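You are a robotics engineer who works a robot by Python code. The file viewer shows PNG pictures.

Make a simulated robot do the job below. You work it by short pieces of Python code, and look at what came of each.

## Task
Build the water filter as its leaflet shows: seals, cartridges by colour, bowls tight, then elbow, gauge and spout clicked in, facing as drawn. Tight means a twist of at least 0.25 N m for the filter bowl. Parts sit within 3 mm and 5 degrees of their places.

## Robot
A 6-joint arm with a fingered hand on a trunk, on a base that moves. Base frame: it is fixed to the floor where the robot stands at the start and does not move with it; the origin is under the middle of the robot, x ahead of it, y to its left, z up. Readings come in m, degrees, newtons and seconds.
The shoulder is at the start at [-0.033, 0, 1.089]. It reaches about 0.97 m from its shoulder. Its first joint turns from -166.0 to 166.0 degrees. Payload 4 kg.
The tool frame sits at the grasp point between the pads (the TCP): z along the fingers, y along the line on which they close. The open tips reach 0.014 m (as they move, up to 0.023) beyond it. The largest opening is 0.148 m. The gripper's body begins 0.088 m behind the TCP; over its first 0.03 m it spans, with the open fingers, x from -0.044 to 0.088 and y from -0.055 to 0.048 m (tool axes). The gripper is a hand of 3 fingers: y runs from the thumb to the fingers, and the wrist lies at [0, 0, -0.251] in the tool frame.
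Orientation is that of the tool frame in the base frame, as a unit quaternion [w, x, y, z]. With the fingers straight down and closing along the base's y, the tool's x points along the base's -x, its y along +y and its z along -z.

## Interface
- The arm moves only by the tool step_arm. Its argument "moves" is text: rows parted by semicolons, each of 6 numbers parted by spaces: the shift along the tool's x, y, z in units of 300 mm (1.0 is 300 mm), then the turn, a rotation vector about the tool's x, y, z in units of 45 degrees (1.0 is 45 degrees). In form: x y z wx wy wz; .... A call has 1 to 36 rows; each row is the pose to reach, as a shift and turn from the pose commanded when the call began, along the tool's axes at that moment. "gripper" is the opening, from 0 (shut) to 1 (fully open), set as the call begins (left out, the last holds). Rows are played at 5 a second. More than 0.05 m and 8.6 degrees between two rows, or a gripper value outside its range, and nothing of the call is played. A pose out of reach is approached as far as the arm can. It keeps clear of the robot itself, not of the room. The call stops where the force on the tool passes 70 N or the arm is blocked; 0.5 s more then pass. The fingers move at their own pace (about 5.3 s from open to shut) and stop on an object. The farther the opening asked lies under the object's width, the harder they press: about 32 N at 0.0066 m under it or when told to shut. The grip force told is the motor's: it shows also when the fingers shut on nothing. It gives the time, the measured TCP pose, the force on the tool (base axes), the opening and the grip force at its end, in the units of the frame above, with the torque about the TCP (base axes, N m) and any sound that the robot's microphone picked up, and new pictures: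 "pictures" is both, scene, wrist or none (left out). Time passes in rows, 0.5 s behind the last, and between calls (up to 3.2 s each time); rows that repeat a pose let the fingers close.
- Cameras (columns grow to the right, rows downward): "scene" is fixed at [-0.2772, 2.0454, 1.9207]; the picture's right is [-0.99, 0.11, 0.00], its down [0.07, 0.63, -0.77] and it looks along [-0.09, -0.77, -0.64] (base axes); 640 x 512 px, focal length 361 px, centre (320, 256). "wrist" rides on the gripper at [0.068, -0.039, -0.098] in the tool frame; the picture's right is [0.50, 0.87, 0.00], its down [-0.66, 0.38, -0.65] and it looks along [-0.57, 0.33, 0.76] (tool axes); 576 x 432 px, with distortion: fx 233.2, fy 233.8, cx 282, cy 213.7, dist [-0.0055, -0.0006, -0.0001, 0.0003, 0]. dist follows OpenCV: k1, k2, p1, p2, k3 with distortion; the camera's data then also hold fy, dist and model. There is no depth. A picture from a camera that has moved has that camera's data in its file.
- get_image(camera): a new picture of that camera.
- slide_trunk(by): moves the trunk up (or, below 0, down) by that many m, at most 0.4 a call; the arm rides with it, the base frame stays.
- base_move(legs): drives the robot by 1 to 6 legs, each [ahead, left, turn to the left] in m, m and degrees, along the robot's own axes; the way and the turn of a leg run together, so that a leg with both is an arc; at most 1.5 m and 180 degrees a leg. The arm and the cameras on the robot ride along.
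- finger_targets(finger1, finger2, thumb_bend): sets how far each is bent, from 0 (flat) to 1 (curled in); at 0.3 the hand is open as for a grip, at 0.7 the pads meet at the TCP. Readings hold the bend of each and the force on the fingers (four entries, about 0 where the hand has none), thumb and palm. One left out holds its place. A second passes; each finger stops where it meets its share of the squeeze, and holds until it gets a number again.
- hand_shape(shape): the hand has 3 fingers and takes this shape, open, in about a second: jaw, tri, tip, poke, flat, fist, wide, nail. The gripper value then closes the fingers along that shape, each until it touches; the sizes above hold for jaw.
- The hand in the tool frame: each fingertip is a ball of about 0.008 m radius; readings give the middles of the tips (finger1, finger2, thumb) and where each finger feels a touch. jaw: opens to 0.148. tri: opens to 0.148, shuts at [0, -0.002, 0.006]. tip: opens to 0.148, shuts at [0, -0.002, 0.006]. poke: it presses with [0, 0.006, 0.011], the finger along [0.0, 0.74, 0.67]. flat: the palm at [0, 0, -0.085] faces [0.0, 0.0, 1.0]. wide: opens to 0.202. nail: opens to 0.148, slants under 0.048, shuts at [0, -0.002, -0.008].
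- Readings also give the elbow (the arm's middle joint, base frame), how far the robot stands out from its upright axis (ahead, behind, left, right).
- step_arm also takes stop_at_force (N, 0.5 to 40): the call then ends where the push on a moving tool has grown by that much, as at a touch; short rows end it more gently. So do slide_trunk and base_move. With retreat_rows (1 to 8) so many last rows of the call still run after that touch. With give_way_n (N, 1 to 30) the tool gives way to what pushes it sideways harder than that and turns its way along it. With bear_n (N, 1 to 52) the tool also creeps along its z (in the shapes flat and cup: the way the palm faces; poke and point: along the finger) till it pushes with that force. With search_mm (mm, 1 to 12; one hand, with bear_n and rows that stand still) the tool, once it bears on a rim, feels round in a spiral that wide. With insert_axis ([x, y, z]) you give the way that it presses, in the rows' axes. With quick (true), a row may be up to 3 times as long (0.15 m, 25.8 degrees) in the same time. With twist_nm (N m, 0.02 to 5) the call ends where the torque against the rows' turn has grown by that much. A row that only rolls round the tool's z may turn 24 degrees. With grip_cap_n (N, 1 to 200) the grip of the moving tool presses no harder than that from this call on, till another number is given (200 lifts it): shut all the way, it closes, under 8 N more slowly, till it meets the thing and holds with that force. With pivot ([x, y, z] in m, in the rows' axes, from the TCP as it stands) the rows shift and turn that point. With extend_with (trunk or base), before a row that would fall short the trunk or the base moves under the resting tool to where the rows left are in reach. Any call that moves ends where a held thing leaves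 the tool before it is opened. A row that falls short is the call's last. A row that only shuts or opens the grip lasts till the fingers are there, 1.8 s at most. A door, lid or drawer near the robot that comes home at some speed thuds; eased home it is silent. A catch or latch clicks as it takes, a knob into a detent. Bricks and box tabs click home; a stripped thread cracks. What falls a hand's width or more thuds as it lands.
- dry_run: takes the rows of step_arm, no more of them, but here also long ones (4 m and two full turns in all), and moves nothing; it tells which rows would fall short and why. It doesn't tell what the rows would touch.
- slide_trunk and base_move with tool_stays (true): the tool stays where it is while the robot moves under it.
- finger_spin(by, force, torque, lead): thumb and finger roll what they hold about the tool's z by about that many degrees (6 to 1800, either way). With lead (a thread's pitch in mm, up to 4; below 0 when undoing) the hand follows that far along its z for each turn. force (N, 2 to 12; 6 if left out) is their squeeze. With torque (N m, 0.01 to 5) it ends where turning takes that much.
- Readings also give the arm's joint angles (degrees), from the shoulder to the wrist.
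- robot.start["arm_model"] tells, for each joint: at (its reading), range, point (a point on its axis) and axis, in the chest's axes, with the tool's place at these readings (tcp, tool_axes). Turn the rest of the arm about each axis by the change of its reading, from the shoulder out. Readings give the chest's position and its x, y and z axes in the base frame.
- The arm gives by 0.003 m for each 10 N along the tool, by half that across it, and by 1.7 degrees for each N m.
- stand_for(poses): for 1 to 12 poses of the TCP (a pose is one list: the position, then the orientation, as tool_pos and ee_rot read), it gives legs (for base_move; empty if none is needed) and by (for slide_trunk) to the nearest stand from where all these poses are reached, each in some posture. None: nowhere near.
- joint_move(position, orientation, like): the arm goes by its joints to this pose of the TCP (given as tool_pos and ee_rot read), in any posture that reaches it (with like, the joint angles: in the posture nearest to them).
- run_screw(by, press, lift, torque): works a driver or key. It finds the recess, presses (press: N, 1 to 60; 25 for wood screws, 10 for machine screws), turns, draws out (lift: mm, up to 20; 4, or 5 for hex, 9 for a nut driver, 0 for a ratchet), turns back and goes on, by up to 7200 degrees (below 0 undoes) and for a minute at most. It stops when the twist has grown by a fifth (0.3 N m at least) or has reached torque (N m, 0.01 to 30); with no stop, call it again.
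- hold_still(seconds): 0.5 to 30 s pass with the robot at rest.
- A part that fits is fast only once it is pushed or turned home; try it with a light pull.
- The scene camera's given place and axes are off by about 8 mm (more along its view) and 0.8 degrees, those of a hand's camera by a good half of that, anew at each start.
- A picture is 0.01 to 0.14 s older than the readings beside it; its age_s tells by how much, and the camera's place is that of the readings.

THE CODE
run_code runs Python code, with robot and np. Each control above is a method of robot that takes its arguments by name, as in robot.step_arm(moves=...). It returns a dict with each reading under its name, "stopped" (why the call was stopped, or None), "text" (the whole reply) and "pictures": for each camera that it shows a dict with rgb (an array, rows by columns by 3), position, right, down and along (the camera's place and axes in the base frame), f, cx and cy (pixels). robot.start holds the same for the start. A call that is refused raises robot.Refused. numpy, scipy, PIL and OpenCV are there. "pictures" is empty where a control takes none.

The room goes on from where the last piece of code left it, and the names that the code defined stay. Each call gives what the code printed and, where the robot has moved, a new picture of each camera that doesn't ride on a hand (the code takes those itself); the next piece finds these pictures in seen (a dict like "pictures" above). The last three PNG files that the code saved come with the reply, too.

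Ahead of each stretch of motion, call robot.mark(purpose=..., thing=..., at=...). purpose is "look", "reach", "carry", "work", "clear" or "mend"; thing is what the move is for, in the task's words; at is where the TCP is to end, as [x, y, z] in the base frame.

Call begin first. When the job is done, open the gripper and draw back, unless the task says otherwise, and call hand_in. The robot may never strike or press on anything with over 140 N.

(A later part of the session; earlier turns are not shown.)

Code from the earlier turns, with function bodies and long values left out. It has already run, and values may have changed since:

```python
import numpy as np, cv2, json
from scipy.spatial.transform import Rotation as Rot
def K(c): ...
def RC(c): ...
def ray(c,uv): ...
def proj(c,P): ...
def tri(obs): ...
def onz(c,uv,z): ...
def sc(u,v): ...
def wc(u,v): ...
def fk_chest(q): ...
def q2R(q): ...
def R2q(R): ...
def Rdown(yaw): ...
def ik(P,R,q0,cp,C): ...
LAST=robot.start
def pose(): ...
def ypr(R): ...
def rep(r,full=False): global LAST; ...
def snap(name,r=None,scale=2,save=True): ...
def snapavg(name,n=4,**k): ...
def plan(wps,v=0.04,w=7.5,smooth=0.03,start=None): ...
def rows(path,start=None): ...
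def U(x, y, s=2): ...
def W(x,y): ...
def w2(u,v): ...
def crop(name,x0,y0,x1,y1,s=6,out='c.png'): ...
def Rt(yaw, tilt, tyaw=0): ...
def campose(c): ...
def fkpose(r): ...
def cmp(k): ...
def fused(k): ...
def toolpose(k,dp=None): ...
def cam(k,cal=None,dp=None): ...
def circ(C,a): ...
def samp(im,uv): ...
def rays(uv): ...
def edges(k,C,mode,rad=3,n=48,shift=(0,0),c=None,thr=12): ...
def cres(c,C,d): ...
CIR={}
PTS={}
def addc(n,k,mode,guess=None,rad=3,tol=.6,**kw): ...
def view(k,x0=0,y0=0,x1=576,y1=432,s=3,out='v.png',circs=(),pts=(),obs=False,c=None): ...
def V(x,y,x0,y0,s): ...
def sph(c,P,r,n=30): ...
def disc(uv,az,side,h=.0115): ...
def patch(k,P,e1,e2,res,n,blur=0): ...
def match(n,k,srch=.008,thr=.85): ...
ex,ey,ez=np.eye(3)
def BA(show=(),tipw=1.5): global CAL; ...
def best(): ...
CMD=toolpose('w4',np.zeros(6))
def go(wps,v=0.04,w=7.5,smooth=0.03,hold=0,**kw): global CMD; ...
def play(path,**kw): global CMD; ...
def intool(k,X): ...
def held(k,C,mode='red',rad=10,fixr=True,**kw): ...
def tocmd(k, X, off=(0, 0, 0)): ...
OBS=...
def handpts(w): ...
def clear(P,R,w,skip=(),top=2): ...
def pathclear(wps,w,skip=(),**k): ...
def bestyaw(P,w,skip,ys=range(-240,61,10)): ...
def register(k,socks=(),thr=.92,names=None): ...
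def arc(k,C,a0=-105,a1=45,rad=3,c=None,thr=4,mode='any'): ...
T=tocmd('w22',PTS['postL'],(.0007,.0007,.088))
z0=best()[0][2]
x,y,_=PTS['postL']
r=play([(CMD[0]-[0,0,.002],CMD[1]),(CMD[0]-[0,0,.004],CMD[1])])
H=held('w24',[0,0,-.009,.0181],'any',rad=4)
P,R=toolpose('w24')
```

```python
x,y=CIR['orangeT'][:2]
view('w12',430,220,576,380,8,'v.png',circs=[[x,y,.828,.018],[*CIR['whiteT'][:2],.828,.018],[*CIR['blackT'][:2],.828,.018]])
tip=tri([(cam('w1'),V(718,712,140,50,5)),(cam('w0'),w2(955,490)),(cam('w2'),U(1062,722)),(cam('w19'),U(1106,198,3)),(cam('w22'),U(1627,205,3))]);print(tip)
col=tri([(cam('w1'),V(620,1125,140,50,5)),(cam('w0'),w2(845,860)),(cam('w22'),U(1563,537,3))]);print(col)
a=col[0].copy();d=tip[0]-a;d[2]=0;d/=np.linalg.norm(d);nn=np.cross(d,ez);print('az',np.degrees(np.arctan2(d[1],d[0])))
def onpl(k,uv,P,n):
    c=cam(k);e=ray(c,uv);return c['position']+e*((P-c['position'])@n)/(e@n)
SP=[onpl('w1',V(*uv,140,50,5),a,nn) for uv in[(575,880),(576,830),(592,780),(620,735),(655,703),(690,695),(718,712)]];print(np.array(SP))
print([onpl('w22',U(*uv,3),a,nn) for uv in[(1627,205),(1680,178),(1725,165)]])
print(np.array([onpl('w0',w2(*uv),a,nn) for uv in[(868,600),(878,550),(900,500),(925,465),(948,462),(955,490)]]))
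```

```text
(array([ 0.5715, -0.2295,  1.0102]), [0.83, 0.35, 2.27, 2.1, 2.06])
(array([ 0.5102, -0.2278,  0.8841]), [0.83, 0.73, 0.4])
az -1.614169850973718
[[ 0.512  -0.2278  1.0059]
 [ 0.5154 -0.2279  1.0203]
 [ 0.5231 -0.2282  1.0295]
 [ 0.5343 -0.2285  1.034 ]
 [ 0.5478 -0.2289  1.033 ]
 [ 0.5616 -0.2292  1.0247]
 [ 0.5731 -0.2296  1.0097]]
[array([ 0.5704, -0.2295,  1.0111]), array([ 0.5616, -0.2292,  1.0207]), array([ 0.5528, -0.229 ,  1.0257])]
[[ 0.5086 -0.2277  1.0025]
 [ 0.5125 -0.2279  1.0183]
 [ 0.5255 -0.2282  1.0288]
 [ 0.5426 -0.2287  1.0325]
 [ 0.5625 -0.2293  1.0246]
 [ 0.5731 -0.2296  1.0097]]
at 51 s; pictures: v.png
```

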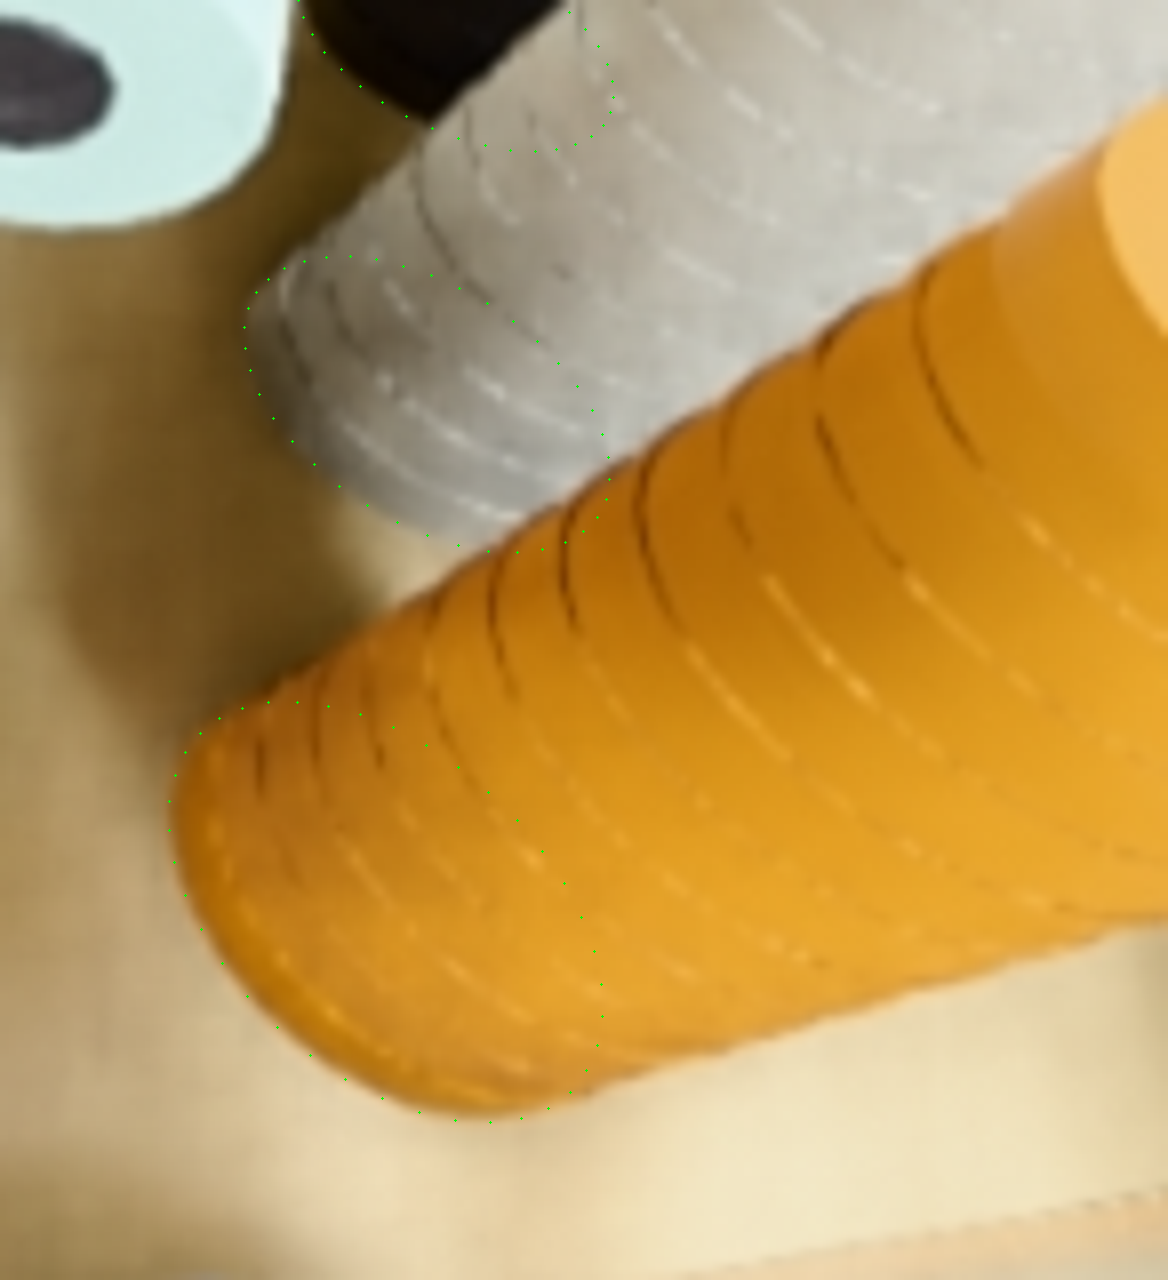

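```python
for n in('spout','spout_a','spout_t'): OBS.pop(n)
OBS['spout']=(.5102,-.2278,.006,.83,1.02);OBS['spout_c']=(.5102,-.2278,.014,.83,.89)
for i,p_ in enumerate(SP): OBS['spout%d'%i]=(p_[0],p_[1],.006,p_[2]-.006,p_[2]+.006)
OBS['white']=(*PTS['postL'][:2],.018,.88,.984);OBS['black']=(*CIR['blackT'][:2],.018,.83,.929);OBS['orange']=(*CIR['orangeT'][:2],.018,.83,.929)
robot.mark(purpose='clear',thing='white (sediment) cartridge',at=list(CMD[0]+[0,0,.045]))
r=play([(CMD[0]+[0,0,.002],CMD[1]),(CMD[0]+[0,0,.004],CMD[1])],gripper=.34)
Rg=Rt(-84,2,-90);G=np.r_[CIR['blackT'][:2],0.921];P=CMD[0]
print(Rg[:,2],clear(G,Rg,.05,('black',),3))
wps=[([P[0],P[1],1.02],None),([.66,-.03,1.01],None),(G+[0.001,.012,.036],Rg)]
print(pathclear(wps,.05,('white',)))
robot.mark(purpose='reach',thing='black (carbon) cartridge',at=list(G))
go(wps,smooth=.02);snapavg('w25',scale=2)
```

```text
t 51.4 stop None pos [0.7147 0.0659 0.9732] ypr [-92.11  -0.09  -0.24] F [0.5, 0.4, -0.4] M [0.02, 0.0, -0.03] w 0.0496 gf 0.0 ff [0.0, 0.0, 0.0, 0.0, 0.1, 0.0]
  extra {"joints allow a turn about the tool's z of": [160.0, -180.0]}
  best [0.7146 0.0659 0.9716] best-cmd [-0.5 -0.  -1.6] [-0.04  0.05  0.  ]
[ 0.     -0.0349 -0.9994] [(3.4, 'spout6'), (3.7, 'spout5'), (6.2, 'spout4')]
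(14.6, 'black')
t 53.9 stop None pos [ 0.569  -0.1628  0.9571] ypr [-84.32  -1.76  -0.41] F [0.2, 0.4, 0.6] M [0.01, 0.01, -0.01] w 0.0517 gf 0.1 ff [0.1, 0.0, 0.0, 0.0, 0.1, 0.0]
  extra {"joints allow a turn about the tool's z of": [200.0, -140.0]}
  best [ 0.5677 -0.1629  0.956 ] best-cmd [-1.3 -0.6 -1. ] [ 0.21  0.16 -0.29]
at 54 s; pictures: scene, w25.png
```

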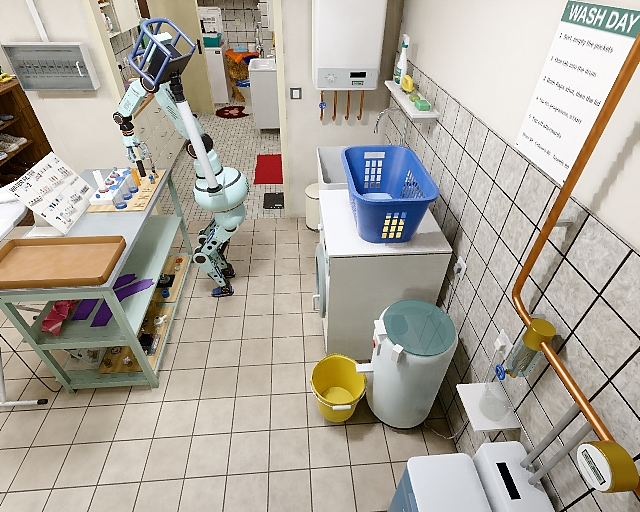

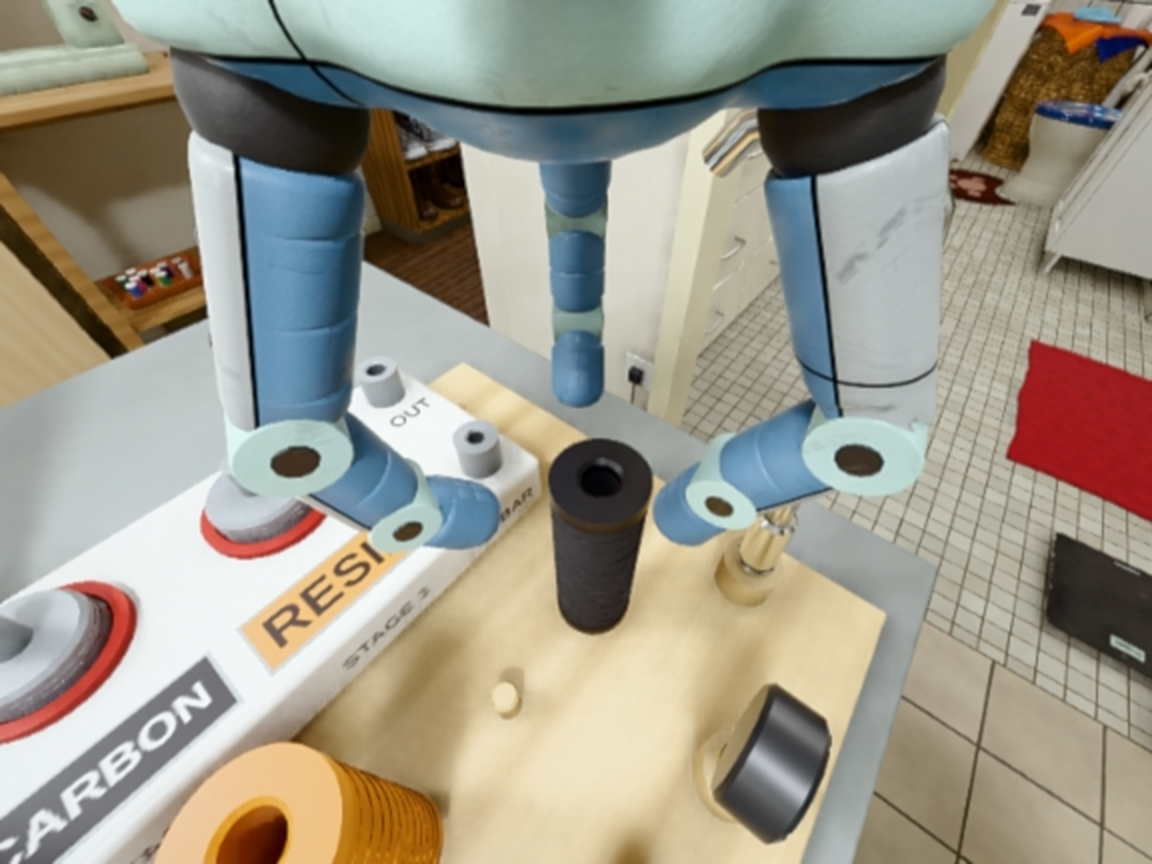

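```python
register('w25',('sockOut','sockBar'))
H=held('w25',[*intool('w25',CIR['blackT']),.0179],'any',rad=3,thr=8);print(intool('w25',CIR['blackT']))
T=tocmd('w25',CIR['blackT'],(-0.0005,.001,-.006))
r=go([(T+[0,0.002,.024],None),(T,None)],v=.005,smooth=0.004,stop_at_force=3);snapavg('w26',n=2)
H=held('w26',[0,0,-.006,.0179],'any',rad=4,thr=8)
if max(LAST['finger forces'])<.5 and not r['stopped']:
    d=CMD[1]@np.r_[H[:2]-[0,.001],0];print(d)
    r=play([(CMD[0]+np.clip(d,-.002,.002),CMD[1])]*3,gripper=0.15,grip_cap_n=15);snapavg('w27')
```

```text
{'H5': 0.98, 'H6': 0.98, 'H7': 0.97, 'H9': 0.94}
sockOut w25 48 [ 0.7256 -0.1898  0.8858  0.0048] rms 0.11 med 104.8
sockBar w25 47 [ 0.646  -0.1863  0.8858  0.0039] rms 0.13 med 100.5
w25 dp [ 1.2  0.8 -0.2] [ 0.03 -0.01 -0.02] res [ 0.3  0.  -0.1  0.4  0.   0.2 -0.2 -0.1]
held [-0.0123 -0.001   0.0297  0.0179] 44 0.2
[-0.0114 -0.0018  0.0283]
t 56.1 stop None pos [ 0.5674 -0.1747  0.9228] ypr [-84.32  -1.76  -0.41] F [-0.7, -0.4, 0.1] M [-0.02, 0.03, 0.02] w 0.0517 gf 0.1 ff [0.1, 0.1, 0.0, 0.1, 0.0, 0.0]
  extra {"joints allow a turn about the tool's z of": [200.0, -140.0]}
  best [ 0.5664 -0.1742  0.9219] best-cmd [-0.7  0.2 -1.2] [ 0.17  0.16 -0.3 ]
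held [-0.0013  0.0018 -0.0051  0.0179] 39 0.2
[ 0.0009 -0.0012  0.    ]
t 57.2 stop None pos [ 0.5671 -0.1742  0.9234] ypr [-84.32  -1.76  -0.41] F [0.1, 0.2, 0.2] M [0.02, -0.02, 0.0] w 0.0338 gf 14.7 ff [12.2, 12.8, 0.0, 0.0, 12.5, 0.1]
  extra {'mean force': [0.02, 0.34, 0.45], 'touch': [[0.0151, 0.0088, 0.0048], [-0.0156, 0.0071, 0.0052], [-0.0001, -0.0172, 0.0049]], "joints allow a turn about the tool's z of": [200.0, -140.0]}
  best [ 0.5665 -0.1747  0.9217] best-cmd [-1.5  0.9 -1.5] [ 0.19  0.2  -0.31]
at 57 s; pictures: scene, w26.png, w27.png
```

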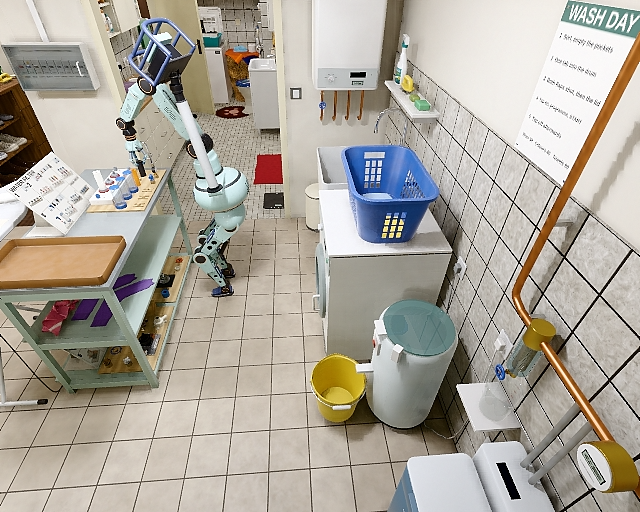

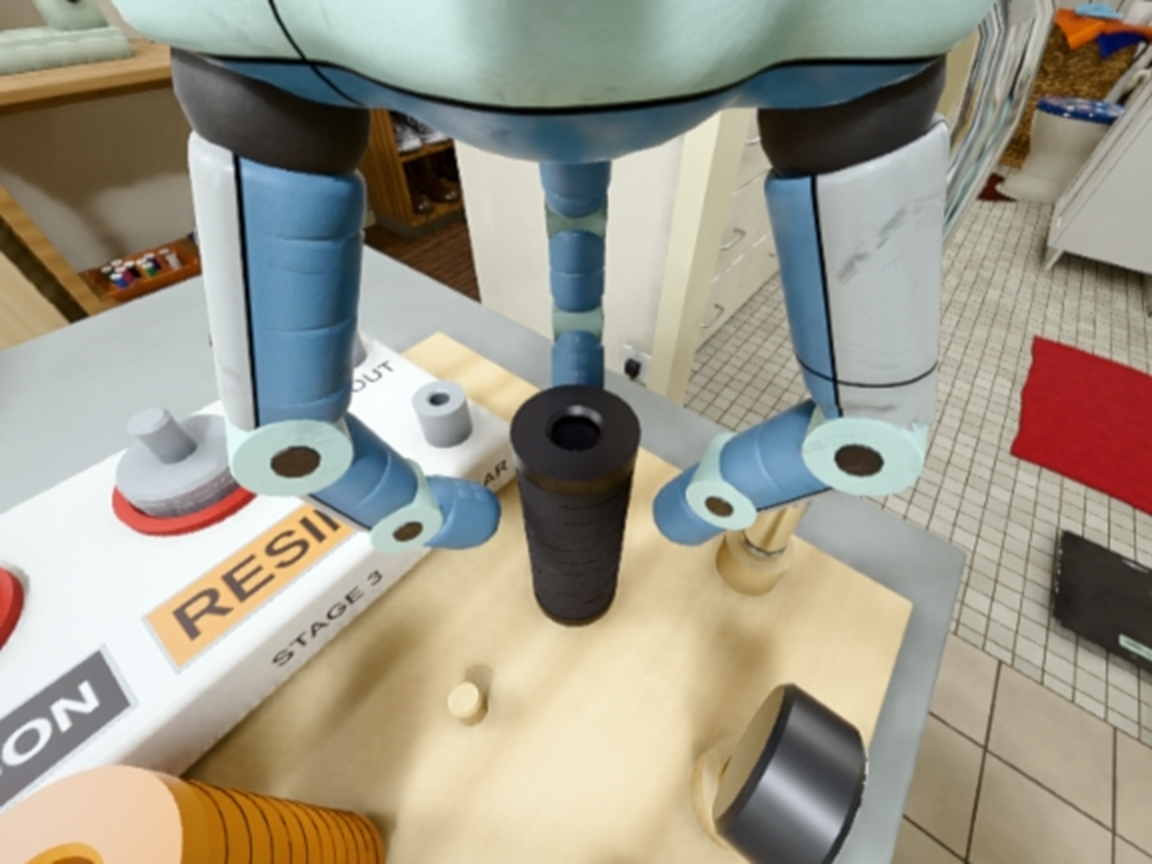

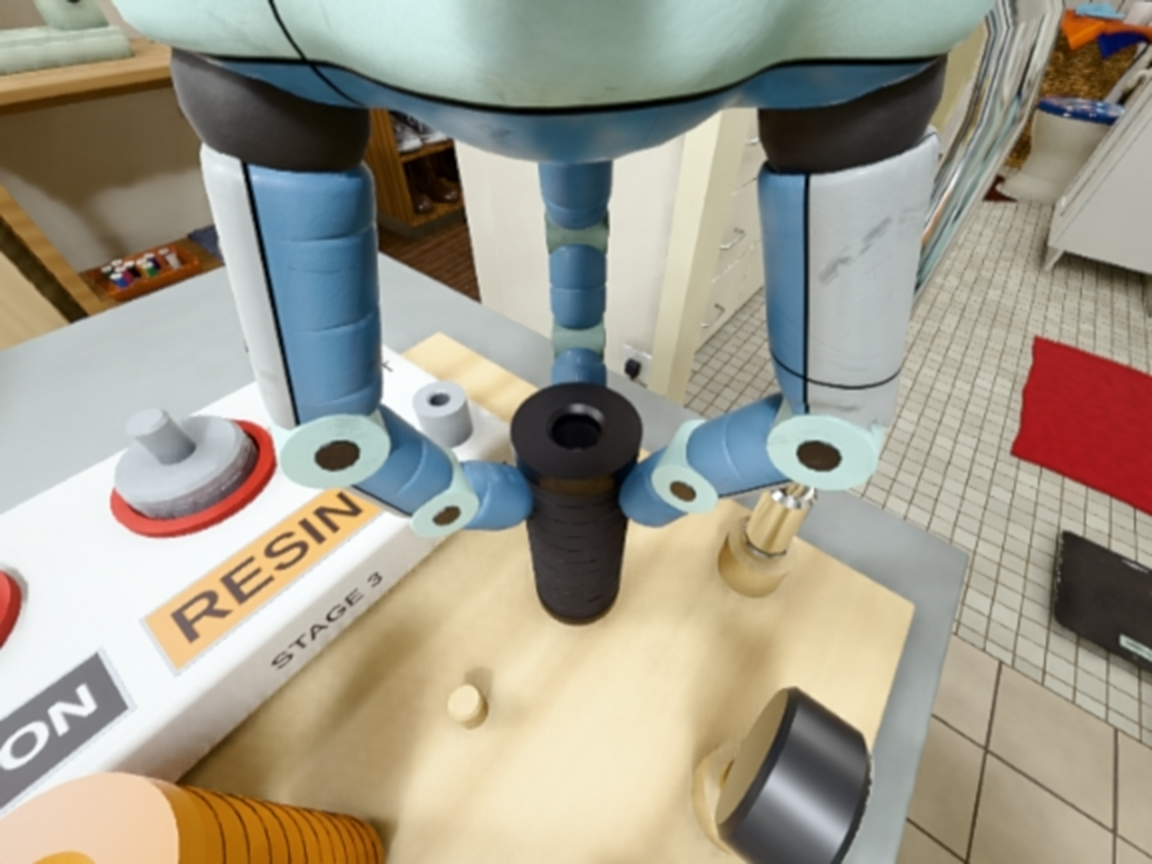

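```python
H=held('w27',[0,0,-.006,.0179],'any',rad=4,thr=8);A=arc('w27',[0,0,H[2]+.1,.0178])
del OBS['black']
def align(ax,yaw):
    R=Rdown(yaw);a=R@(ax/np.linalg.norm(ax));return Rot.from_rotvec(np.cross(a,[0,0,-1.])).as_matrix()@R
Rp=align((A-H)[:3]*[.5,.5,1],-91);print(ypr(Rp))
T=PTS['postM']+[-.001,0,.006]-Rp@A[:3];P=CMD[0]
robot.mark(purpose='carry',thing='black (carbon) cartridge',at=list(T-[0,0,.022]))
path=plan([(P+[0,0,.022],None)],v=.011,start=CMD)
path+=plan([(P+[0,.012,.05],None),([P[0]+.005,P[1]+.025,1.03],None),([T[0],T[1],1.025],Rp),(T,None)],v=.035,smooth=.02,start=path[-1])
print(min(clear(a,b,.034,(),1)[0] for a,b in path[3:]))
play(path);snapavg('w28',scale=2)
def cartpose(k,post,z):
    register(k,('sockOut',))
    H=held(k,[0,0,z,.018],'any',rad=4,thr=8);A=arc(k,[0,0,H[2]+.1,.018]);print('post',intool(k,PTS[post]))
    view(k,240,170,340,350,6,'v.png',circs=[A,H],c=cam(None));return H,A
H,A=cartpose('w28','postM',-.006)
```

```text
held [-0.0008  0.001  -0.0068  0.0179] 42 0.12
arc [0.0011 0.0013 0.0932 0.0178] 40 0.09
[-90.9996  -0.5296  -0.0808]
(5.2, 'spout4')
t 60.4 stop None pos [ 0.7107 -0.0214  0.9986] ypr [-91.46  -0.41  -0.24] F [-0.4, 0.9, -0.4] M [0.02, 0.0, 0.01] w 0.0338 gf 15.1 ff [12.2, 11.8, 0.0, 0.0, 12.5, 0.0]
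  extra {'touch': [[0.015, 0.0091, 0.006], [-0.0158, 0.0077, 0.0055], [-0.0006, -0.0173, 0.0051]], "joints allow a turn about the tool's z of": [170.0, -170.0]}
  best [ 0.7104 -0.0223  0.9975] best-cmd [-0.4 -1.2 -0.3] [ 0.1   0.04 -0.4 ]
{'H3': 0.97, 'H4': 0.97, 'H5': 0.99, 'H6': 0.98, 'H7': 0.96}
sockOut w28 48 [ 0.7268 -0.1884  0.8858  0.0049] rms 0.13 med 92.6
w28 dp [ 0.1 -0.2  0.2] [-0.01 -0.01 -0.03] res [ 0.2  0.1  0.1 -0.1 -0.1 -0.2  0.1  0.2  0.1  0.1]
held [-0.0011  0.0011 -0.0062  0.018 ] 42 0.12
arc [0.0009 0.0017 0.0938 0.018 ] 36 0.17
post [0.0023 0.0024 0.099 ]
at 60 s; pictures: scene, w28.png, v.png
```

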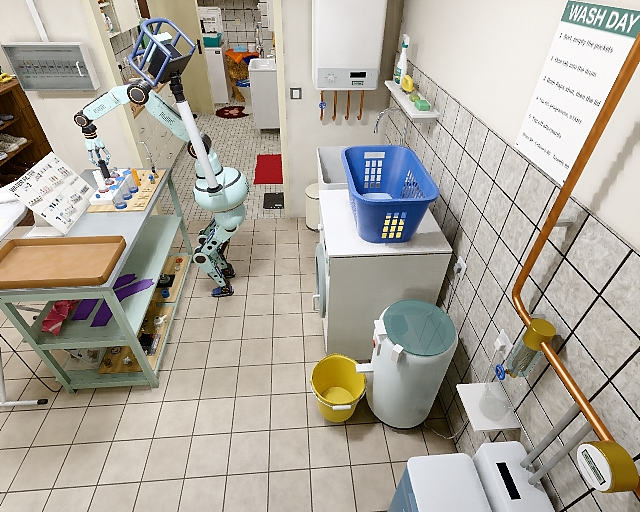

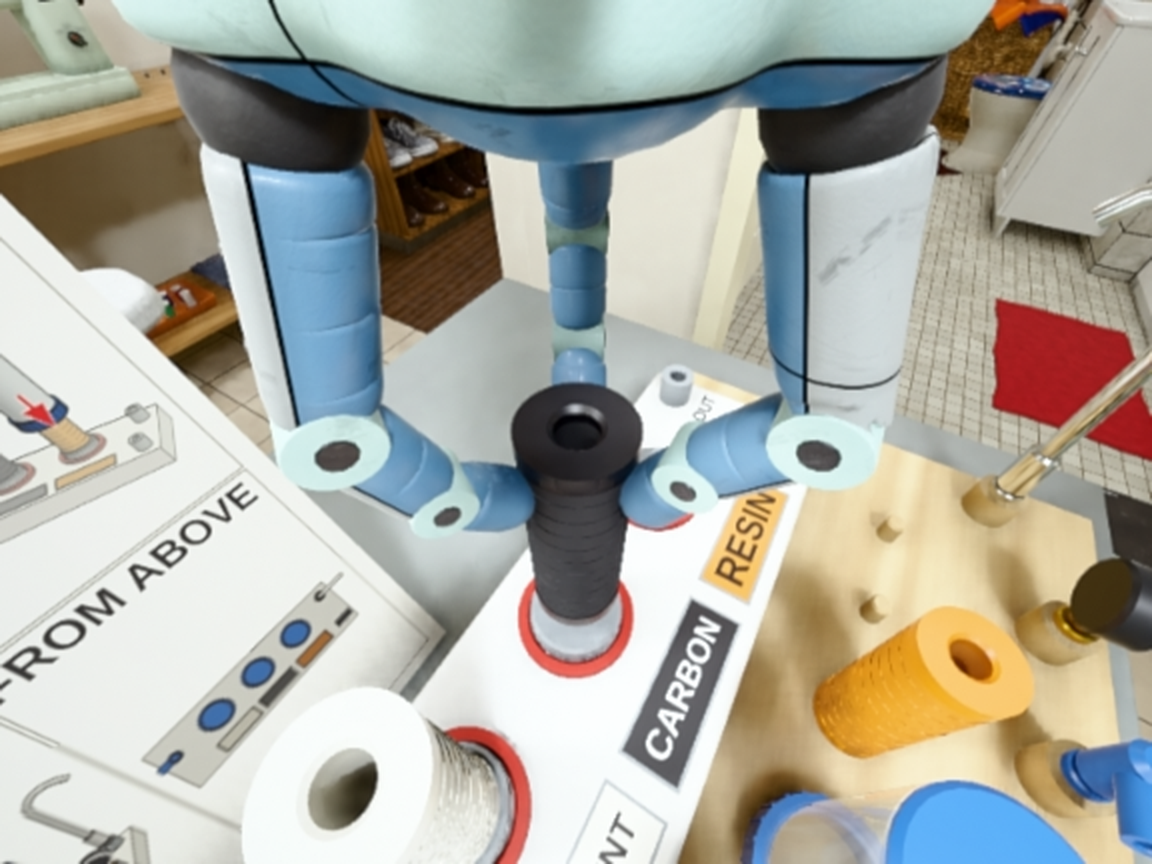

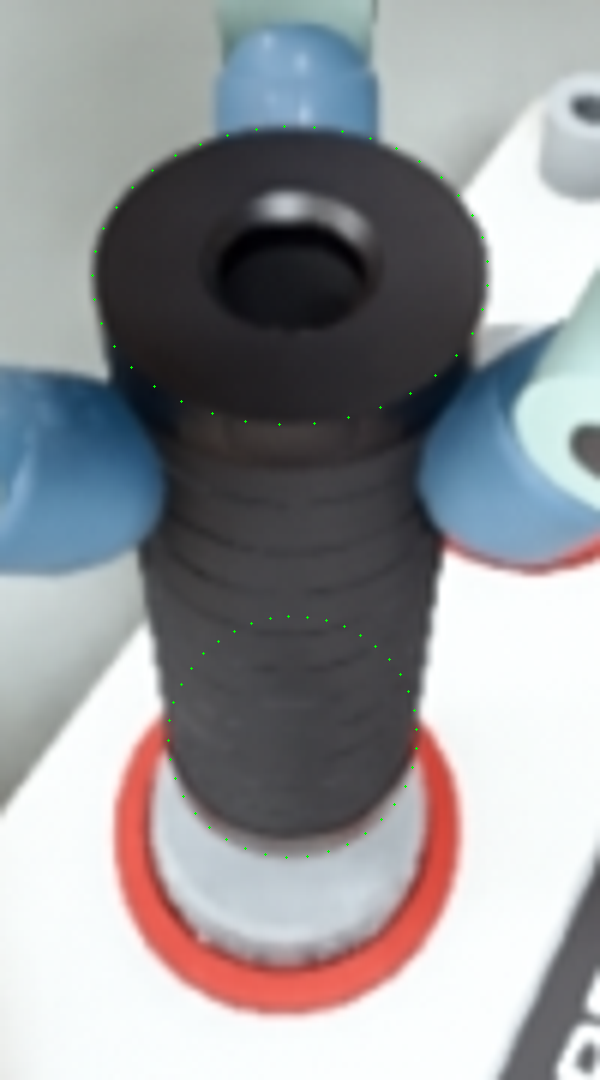

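```python
T=tocmd('w28',PTS['postM'],A);print(T-CMD[0]);z0=best()[0][2]
r=go([(T+[0,0,.001],None),(T-[0,0,.022],None)],v=.004,smooth=0,stop_at_force=10);snapavg('w29');print('sank',z0-best()[0][2])
register('w29',('sockOut',));H=held('w29',H,'any',rad=4,thr=8);P,R=toolpose('w29');print('top',P+R@H[:3])
```

```text
[ 0.0008  0.0013 -0.0052]
t 62.3 stop None pos [ 0.7128 -0.0206  0.974 ] ypr [-91.46  -0.4    0.09] F [1.4, -0.2, 8.9] M [-0.02, 0.01, 0.01] w 0.0337 gf 15.2 ff [13.3, 13.2, 0.1, 0.0, 13.1, 0.0]
  extra {'touch': [[0.0142, 0.0091, 0.0047], [-0.0148, 0.0084, 0.005], [0.0002, -0.017, 0.0054]], "joints allow a turn about the tool's z of": [170.0, -170.0]}
  best [ 0.7117 -0.0208  0.9731] best-cmd [ 0.1 -1.   2.4] [ 0.11 -0.23 -0.4 ]
sank 0.024413282534285874
{'H3': 0.97, 'H4': 0.97, 'H5': 0.98, 'H6': 0.98}
sockOut w29 48 [ 0.7267 -0.1879  0.8858  0.0049] rms 0.13 med 88.0
w29 dp [-0.  -0.3  0.5] [-0.02 -0.01 -0.04] res [ 0.1  0.   0.1 -0.1 -0.1 -0.1  0.2  0.3]
held [-0.0009  0.0012 -0.0069  0.018 ] 43 0.09
top [ 0.7131 -0.0215  0.9808]
at 62 s; pictures: scene, w29.png
```

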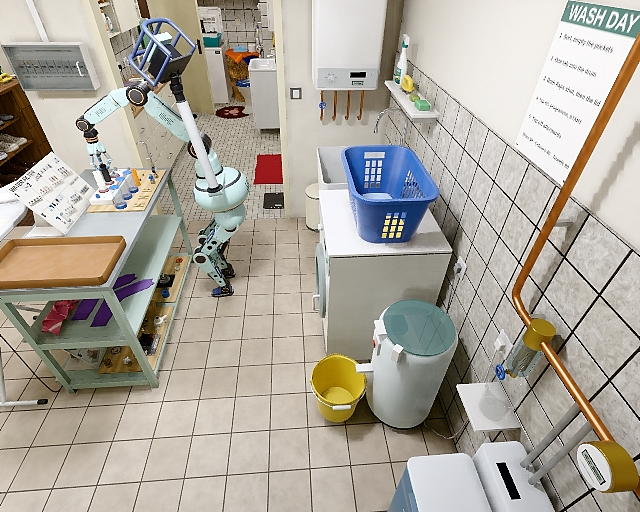

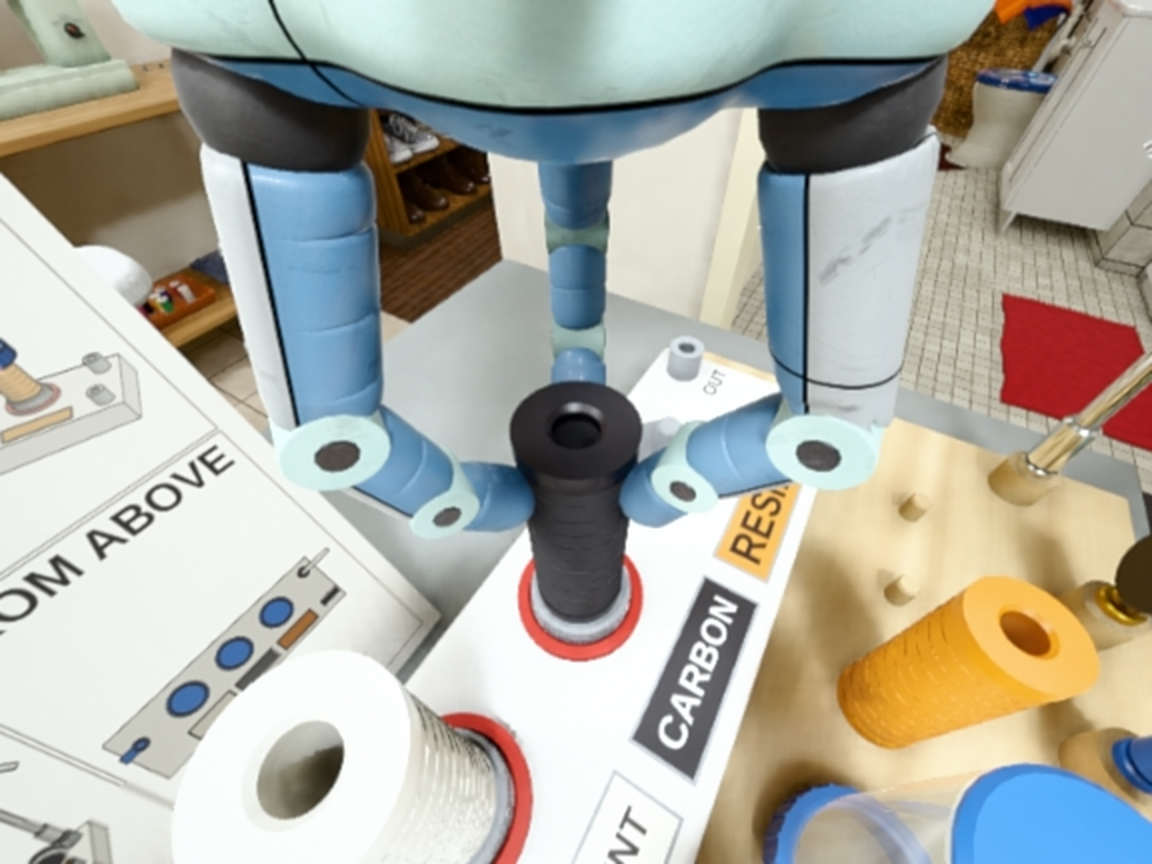

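```python
OBS['black']=(*PTS['postM'][:2],.018,.88,.984)
robot.mark(purpose='clear',thing='black (carbon) cartridge',at=list(CMD[0]+[0,0,.045]))
r=play([(CMD[0]+[0,0,.002],CMD[1]),(CMD[0]+[0,0,.003],CMD[1])],gripper=.34)
Rg=Rdown(-120);G=np.r_[CIR['orangeT'][:2]+[.0002,0.0003],0.921];P=CMD[0]
wps=[([P[0],P[1],1.02],None),([G[0],G[1],.995],Rg),(G+[0,0,.03],None)]
print(pathclear(wps,.05,('black',)),clear(G,Rg,.05,('orange',)))
robot.mark(purpose='reach',thing='orange (resin) cartridge',at=list(G))
path=plan(wps,smooth=.02,start=CMD);path+=plan([(G,None)],v=.015,start=path[-1]);play(path);snapavg('w30',n=2)
H=held('w30',[0,0,-.007,.0181],'any',rad=5,thr=8)
if max(LAST['finger forces'])<.5 and np.linalg.norm(H[:2])<.004:
    d=CMD[1]@np.r_[H[:2]-[0,.001],0];print(d)
    r=play([(CMD[0]+d,CMD[1])]*3,gripper=0.15,grip_cap_n=15);snapavg('w31')
```

```text
t 63.2 stop None pos [ 0.7126 -0.021   0.9741] ypr [-91.46  -0.4    0.09] F [-0.4, 0.1, -0.4] M [0.0, 0.04, 0.02] w 0.0515 gf 0.1 ff [0.1, 0.1, 0.0, 0.0, 0.0, 0.0]
  extra {"joints allow a turn about the tool's z of": [170.0, -170.0]}
  best [ 0.712  -0.0207  0.9729] best-cmd [ 0.5 -0.9 -0.8] [ 0.16 -0.17 -0.42]
(12.2, 'orange') [(23.2, 'bowl1'), (45.4, 'elbow_m')]
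t 65.7 stop None pos [ 0.5751 -0.0544  0.9214] ypr [-120.41    0.14    0.21] F [-0.3, -0.3, 0.0] M [0.01, -0.01, 0.01] w 0.0503 gf 0.0 ff [0.1, 0.0, 0.0, 0.1, 0.0, 0.0]
  extra {"joints allow a turn about the tool's z of": [150.0, -190.0]}
  best [ 0.5731 -0.0541  0.9197] best-cmd [-0.4  0.3 -1.3] [ 0.08 -0.18 -0.37]
held [-0.0017  0.0004 -0.0067  0.0181] 48 0.11
[-0.0013 -0.0011  0.    ]
t 66.8 stop None pos [ 0.5728 -0.0536  0.9207] ypr [-120.25    0.14    0.21] F [0.5, -0.1, 0.3] M [0.01, 0.0, 0.0] w 0.0312 gf 15.2 ff [12.9, 14.1, 0.0, 0.1, 13.5, 0.0]
  extra {'mean force': [-0.25, 0.1, 0.34], 'touch': [[0.0153, 0.0101, 0.0053], [-0.0164, 0.0072, 0.0056], [0.0012, -0.0166, 0.0048]], "joints allow a turn about the tool's z of": [150.0, -190.0]}
  best [ 0.572  -0.0549  0.92  ] best-cmd [-0.2  0.7 -1. ] [ 0.04 -0.28 -0.29]
at 67 s; pictures: scene, w30.png, w31.png
```

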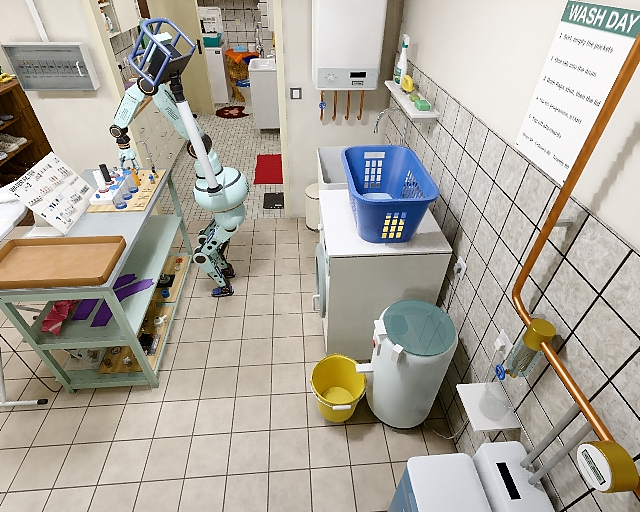

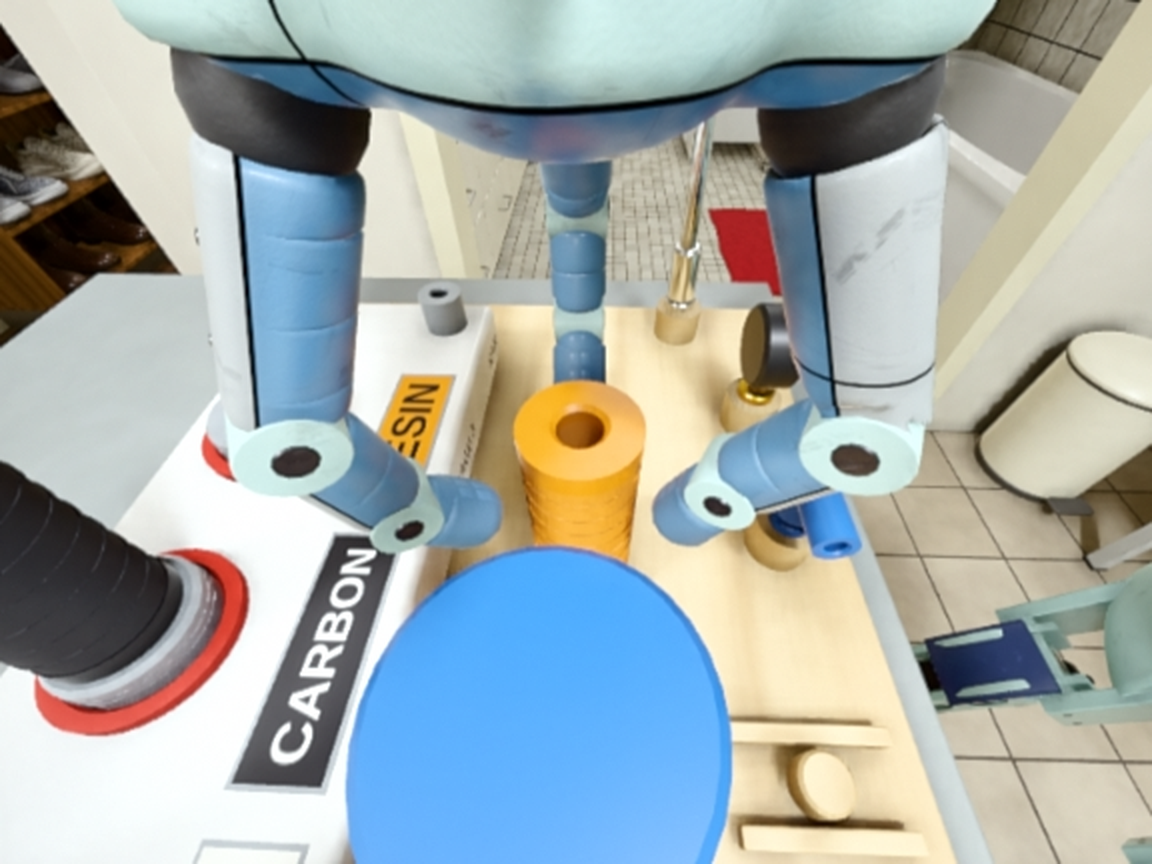

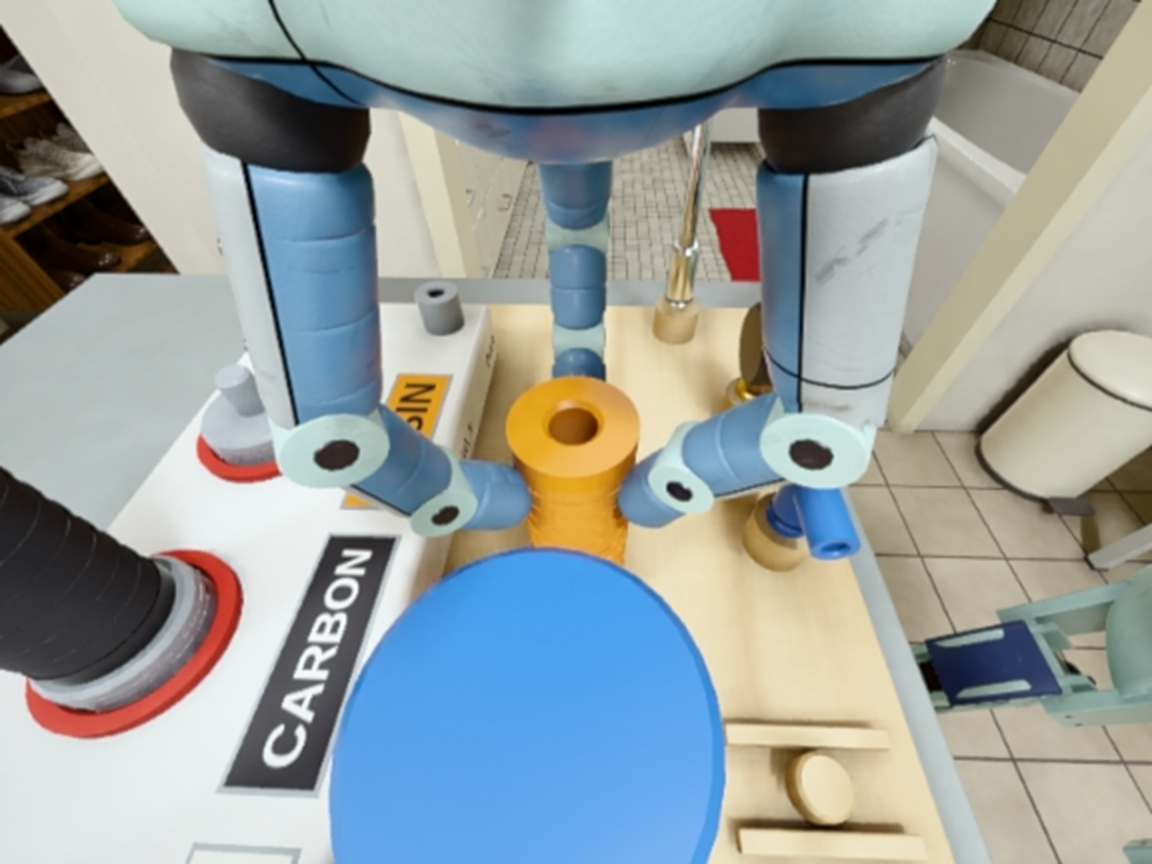

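```python
H=held('w31',[0,0,-.009,.0181],'any',rad=5,thr=8)
del OBS['orange']
Rp=Rdown(-91);T=PTS['postR']+[-.0005,0,.006]-Rp@np.array([.0005,.001,H[2]+.1]);P=CMD[0]
robot.mark(purpose='carry',thing='orange (resin) cartridge',at=list(T-[0,0,.022]))
path=plan([(P+[0,0,.022],None)],v=.011,start=CMD)
path+=plan([([P[0],P[1]-.004,1.02],None),([T[0],T[1],1.02],Rp),(T,None)],v=.035,smooth=.02,start=path[-1])
print(min(clear(a,b,.034,(),1)[0] for a,b in path[3:]))
play(path);snapavg('w32',scale=2)
H,A=cartpose('w32','postR',H[2])
```

```text
held [-0.0003  0.0017 -0.0087  0.0181] 48 0.14
(23.2, 'bowl1')
t 69.9 stop None pos [ 0.7077 -0.1088  0.9952] ypr [-91.3   -0.08   0.24] F [-0.5, 0.7, -1.0] M [-0.02, -0.01, 0.0] w 0.0314 gf 14.7 ff [13.7, 13.2, 0.0, 0.1, 13.3, 0.0]
  extra {'touch': [[0.0151, 0.0088, 0.0057], [-0.0162, 0.0088, 0.0048], [0.0004, -0.017, 0.0049]], "joints allow a turn about the tool's z of": [180.0, -160.0]}
  best [ 0.707  -0.1085  0.9941] best-cmd [-0.2  0.8 -1.8] [-0.02 -0.23 -0.29]
{'H6': 0.96, 'H7': 0.95, 'H8': 0.98}
few sockOut w32
w32 dp [-0.   0.3 -0.3] [ 0.01 -0.   -0.01] res [ 0.1  0.2  0.2 -0.1 -0.3 -0.4]
held [-0.0003  0.0019 -0.0088  0.018 ] 43 0.19
arc [-0.0017  0.0012  0.0912  0.018 ] 37 0.21
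post [-0.0011  0.0015  0.0954]
at 70 s; pictures: scene, w32.png, v.png
```

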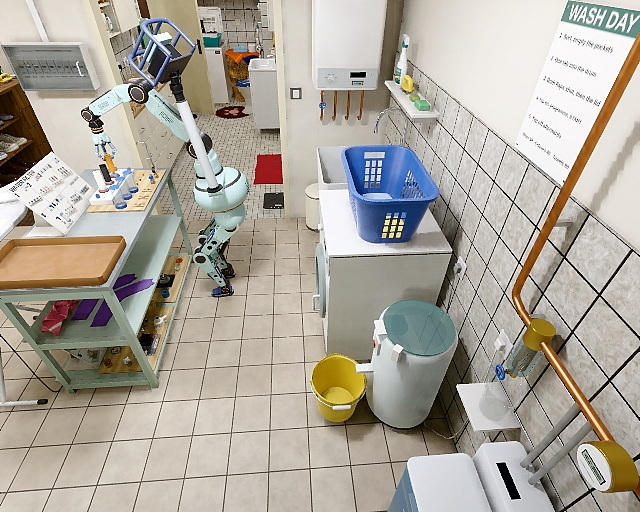

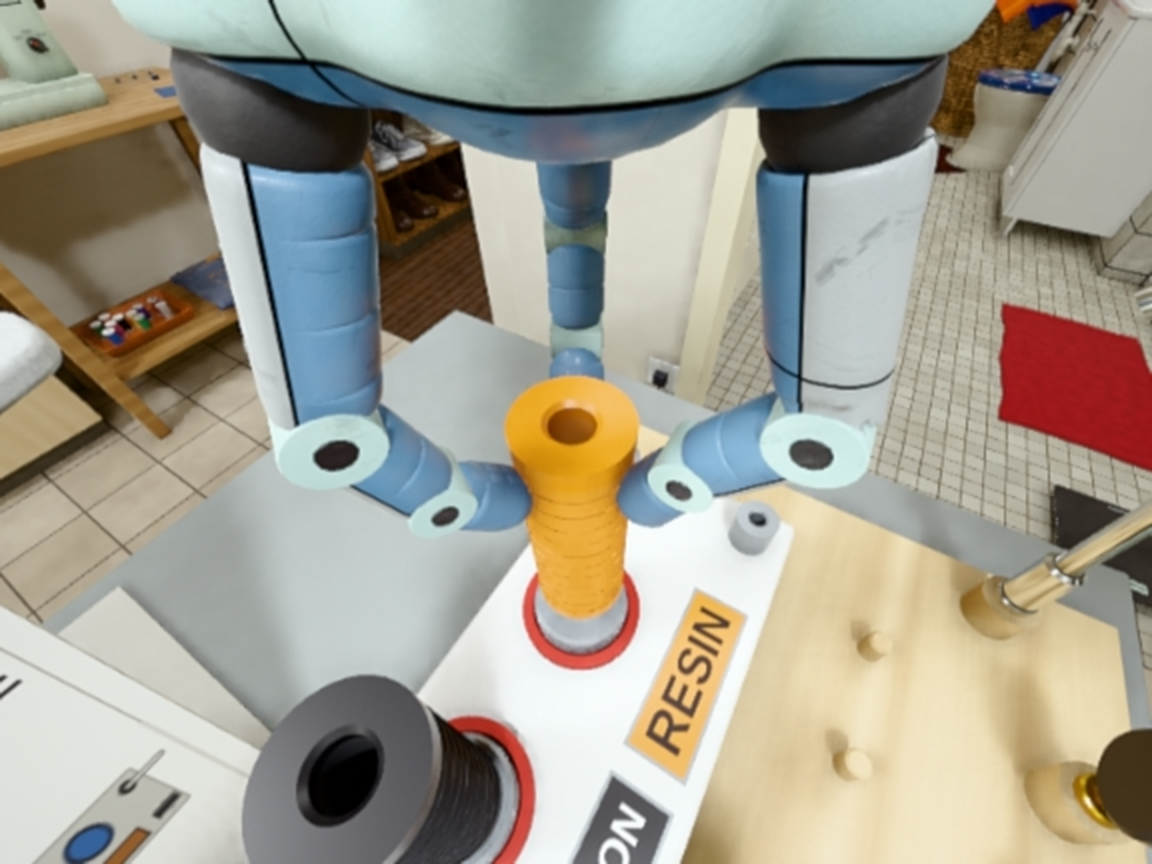

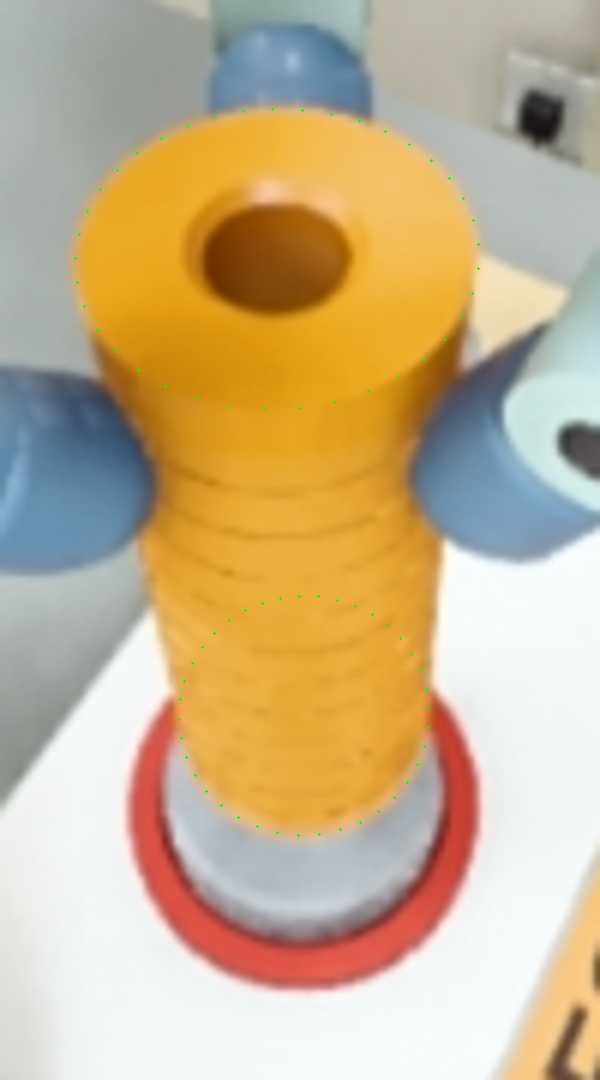

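```python
T=tocmd('w32',PTS['postR'],A);print(T-CMD[0]);z0=best()[0][2]
r=go([(T+[0,0,.001],None),(T-[0,0,.022],None)],v=.004,smooth=0,stop_at_force=10);snapavg('w33');print('sank',z0-best()[0][2])
register('w33',('sockBar',));H=held('w33',H,'any',rad=4,thr=8);P,R=toolpose('w33');print('top',P+R@H[:3])
OBS['orange']=(*PTS['postR'][:2],.018,.88,.984)
for n,sk in[('bowl1',()),('bowl2',('bowl1',)),('bowl3',('bowl1','bowl2'))]:
    print(n,bestyaw([*OBS[n][:2],.94],.068,(n,)+sk,range(-150,71,10)))
```

```text
[ 0.0003  0.0006 -0.0042]
t 71.9 stop None pos [ 0.7081 -0.1096  0.9734] ypr [-91.46   0.     0.32] F [-1.7, 0.0, 7.8] M [-0.01, 0.0, -0.01] w 0.0322 gf 14.5 ff [14.9, 14.6, 0.0, 0.0, 15.3, 0.1]
  extra {'touch': [[0.0157, 0.0105, 0.0046], [-0.0166, 0.0084, 0.0054], [0.001, -0.0171, 0.0054]], "joints allow a turn about the tool's z of": [180.0, -160.0]}
  best [ 0.707  -0.1092  0.9718] best-cmd [-0.6 -0.5  2.2] [ 0.02 -0.34 -0.4 ]
sank 0.022266227480775558
{'H6': 0.96, 'H7': 0.94, 'H8': 0.98}
sockBar w33 48 [ 0.6471 -0.1853  0.8858  0.0041] rms 0.17 med 94.4
w33 dp [-0.  -0.1 -0.1] [-0.   -0.   -0.03] res [ 0.2  0.2  0.3 -0.  -0.1 -0.3]
held [-0.0006  0.0017 -0.0097  0.018 ] 41 0.17
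top [ 0.7088 -0.1096  0.9814]
bowl1 [(-150, 14.6, 'bowl2'), (-140, 24.4, 'bowl2'), (-130, 29.5, 'bowl2'), (-120, 20.9, 'bowl2'), (-110, 10.8, 'bowl2'), (-100, 0.9, 'bowl2'), (-90, -7.8, 'bowl2'), (-80, -14.0, 'bowl2'), (-70, -14.0, 'bowl2'), (-60, -12.1, 'bowl2'), (-50, -4.9, 'bowl2'), (-40, 4.6, 'bowl2'), (-30, 14.6, 'bowl2'), (-20, 24.4, 'bowl2'), (-10, 29.5, 'bowl2'), (0, 20.9, 'bowl2'), (10, 10.8, 'bowl2'), (20, 0.9, 'bowl2'), (30, -7.8, 'bowl2'), (40, -14.0, 'bowl2'), (50, -14.0, 'bowl2'), (60, -12.1, 'bowl2'), (70, -4.9, 'bowl2')]
bowl2 [(-150, 20.3, 'bowl3'), (-140, 29.9, 'bowl3'), (-130, 39.9, 'bowl3'), (-120, 46.0, 'bowl3'), (-110, 35.9, 'bowl3'), (-100, 26.0, 'bowl3'), (-90, 16.8, 'bowl3'), (-80, 9.1, 'bowl3'), (-70, 4.0, 'bowl3'), (-60, 2.7, 'bowl3'), (-50, 5.6, 'bowl3'), (-40, 11.9, 'bowl3'), (-30, 20.3, 'bowl3'), (-20, 29.9, 'bowl3'), (-10, 39.9, 'bowl3'), (0, 46.0, 'bowl3'), (10, 35.9, 'bowl3'), (20, 26.0, 'bowl3'), (30, 16.8, 'bowl3'), (40, 9.1, 'bowl3'), (50, 4.0, 'bowl3'), (60, 2.7, 'bowl3'), (70, 5.6, 'bowl3')]
bowl3 [(-150, 82.1, 'sockIn'), (-140, 87.0, 'sockIn'), (-130, 92.8, 'sockIn'), (-120, 98.8, 'sockIn'), (-110, 95.0, 'white'), (-100, 87.3, 'white'), (-90, 81.9, 'white'), (-80, 79.2, 'white'), (-70, 79.5, 'white'), (-60, 79.0, 'sockIn'), (-50, 77.9, 'sockIn'), (-40, 79.0, 'sockIn'), (-30, 82.1, 'sockIn'), (-20, 87.0, 'sockIn'), (-10, 92.8, 'sockIn'), (0, 98.8, 'sockIn'), (10, 95.0, 'white'), (20, 87.3, 'white'), (30, 81.9, 'white'), (40, 79.2, 'white'), (50, 79.5, 'white'), (60, 79.0, 'sockIn'), (70, 77.9, 'sockIn')]
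at 72 s; pictures: scene, w33.png
```

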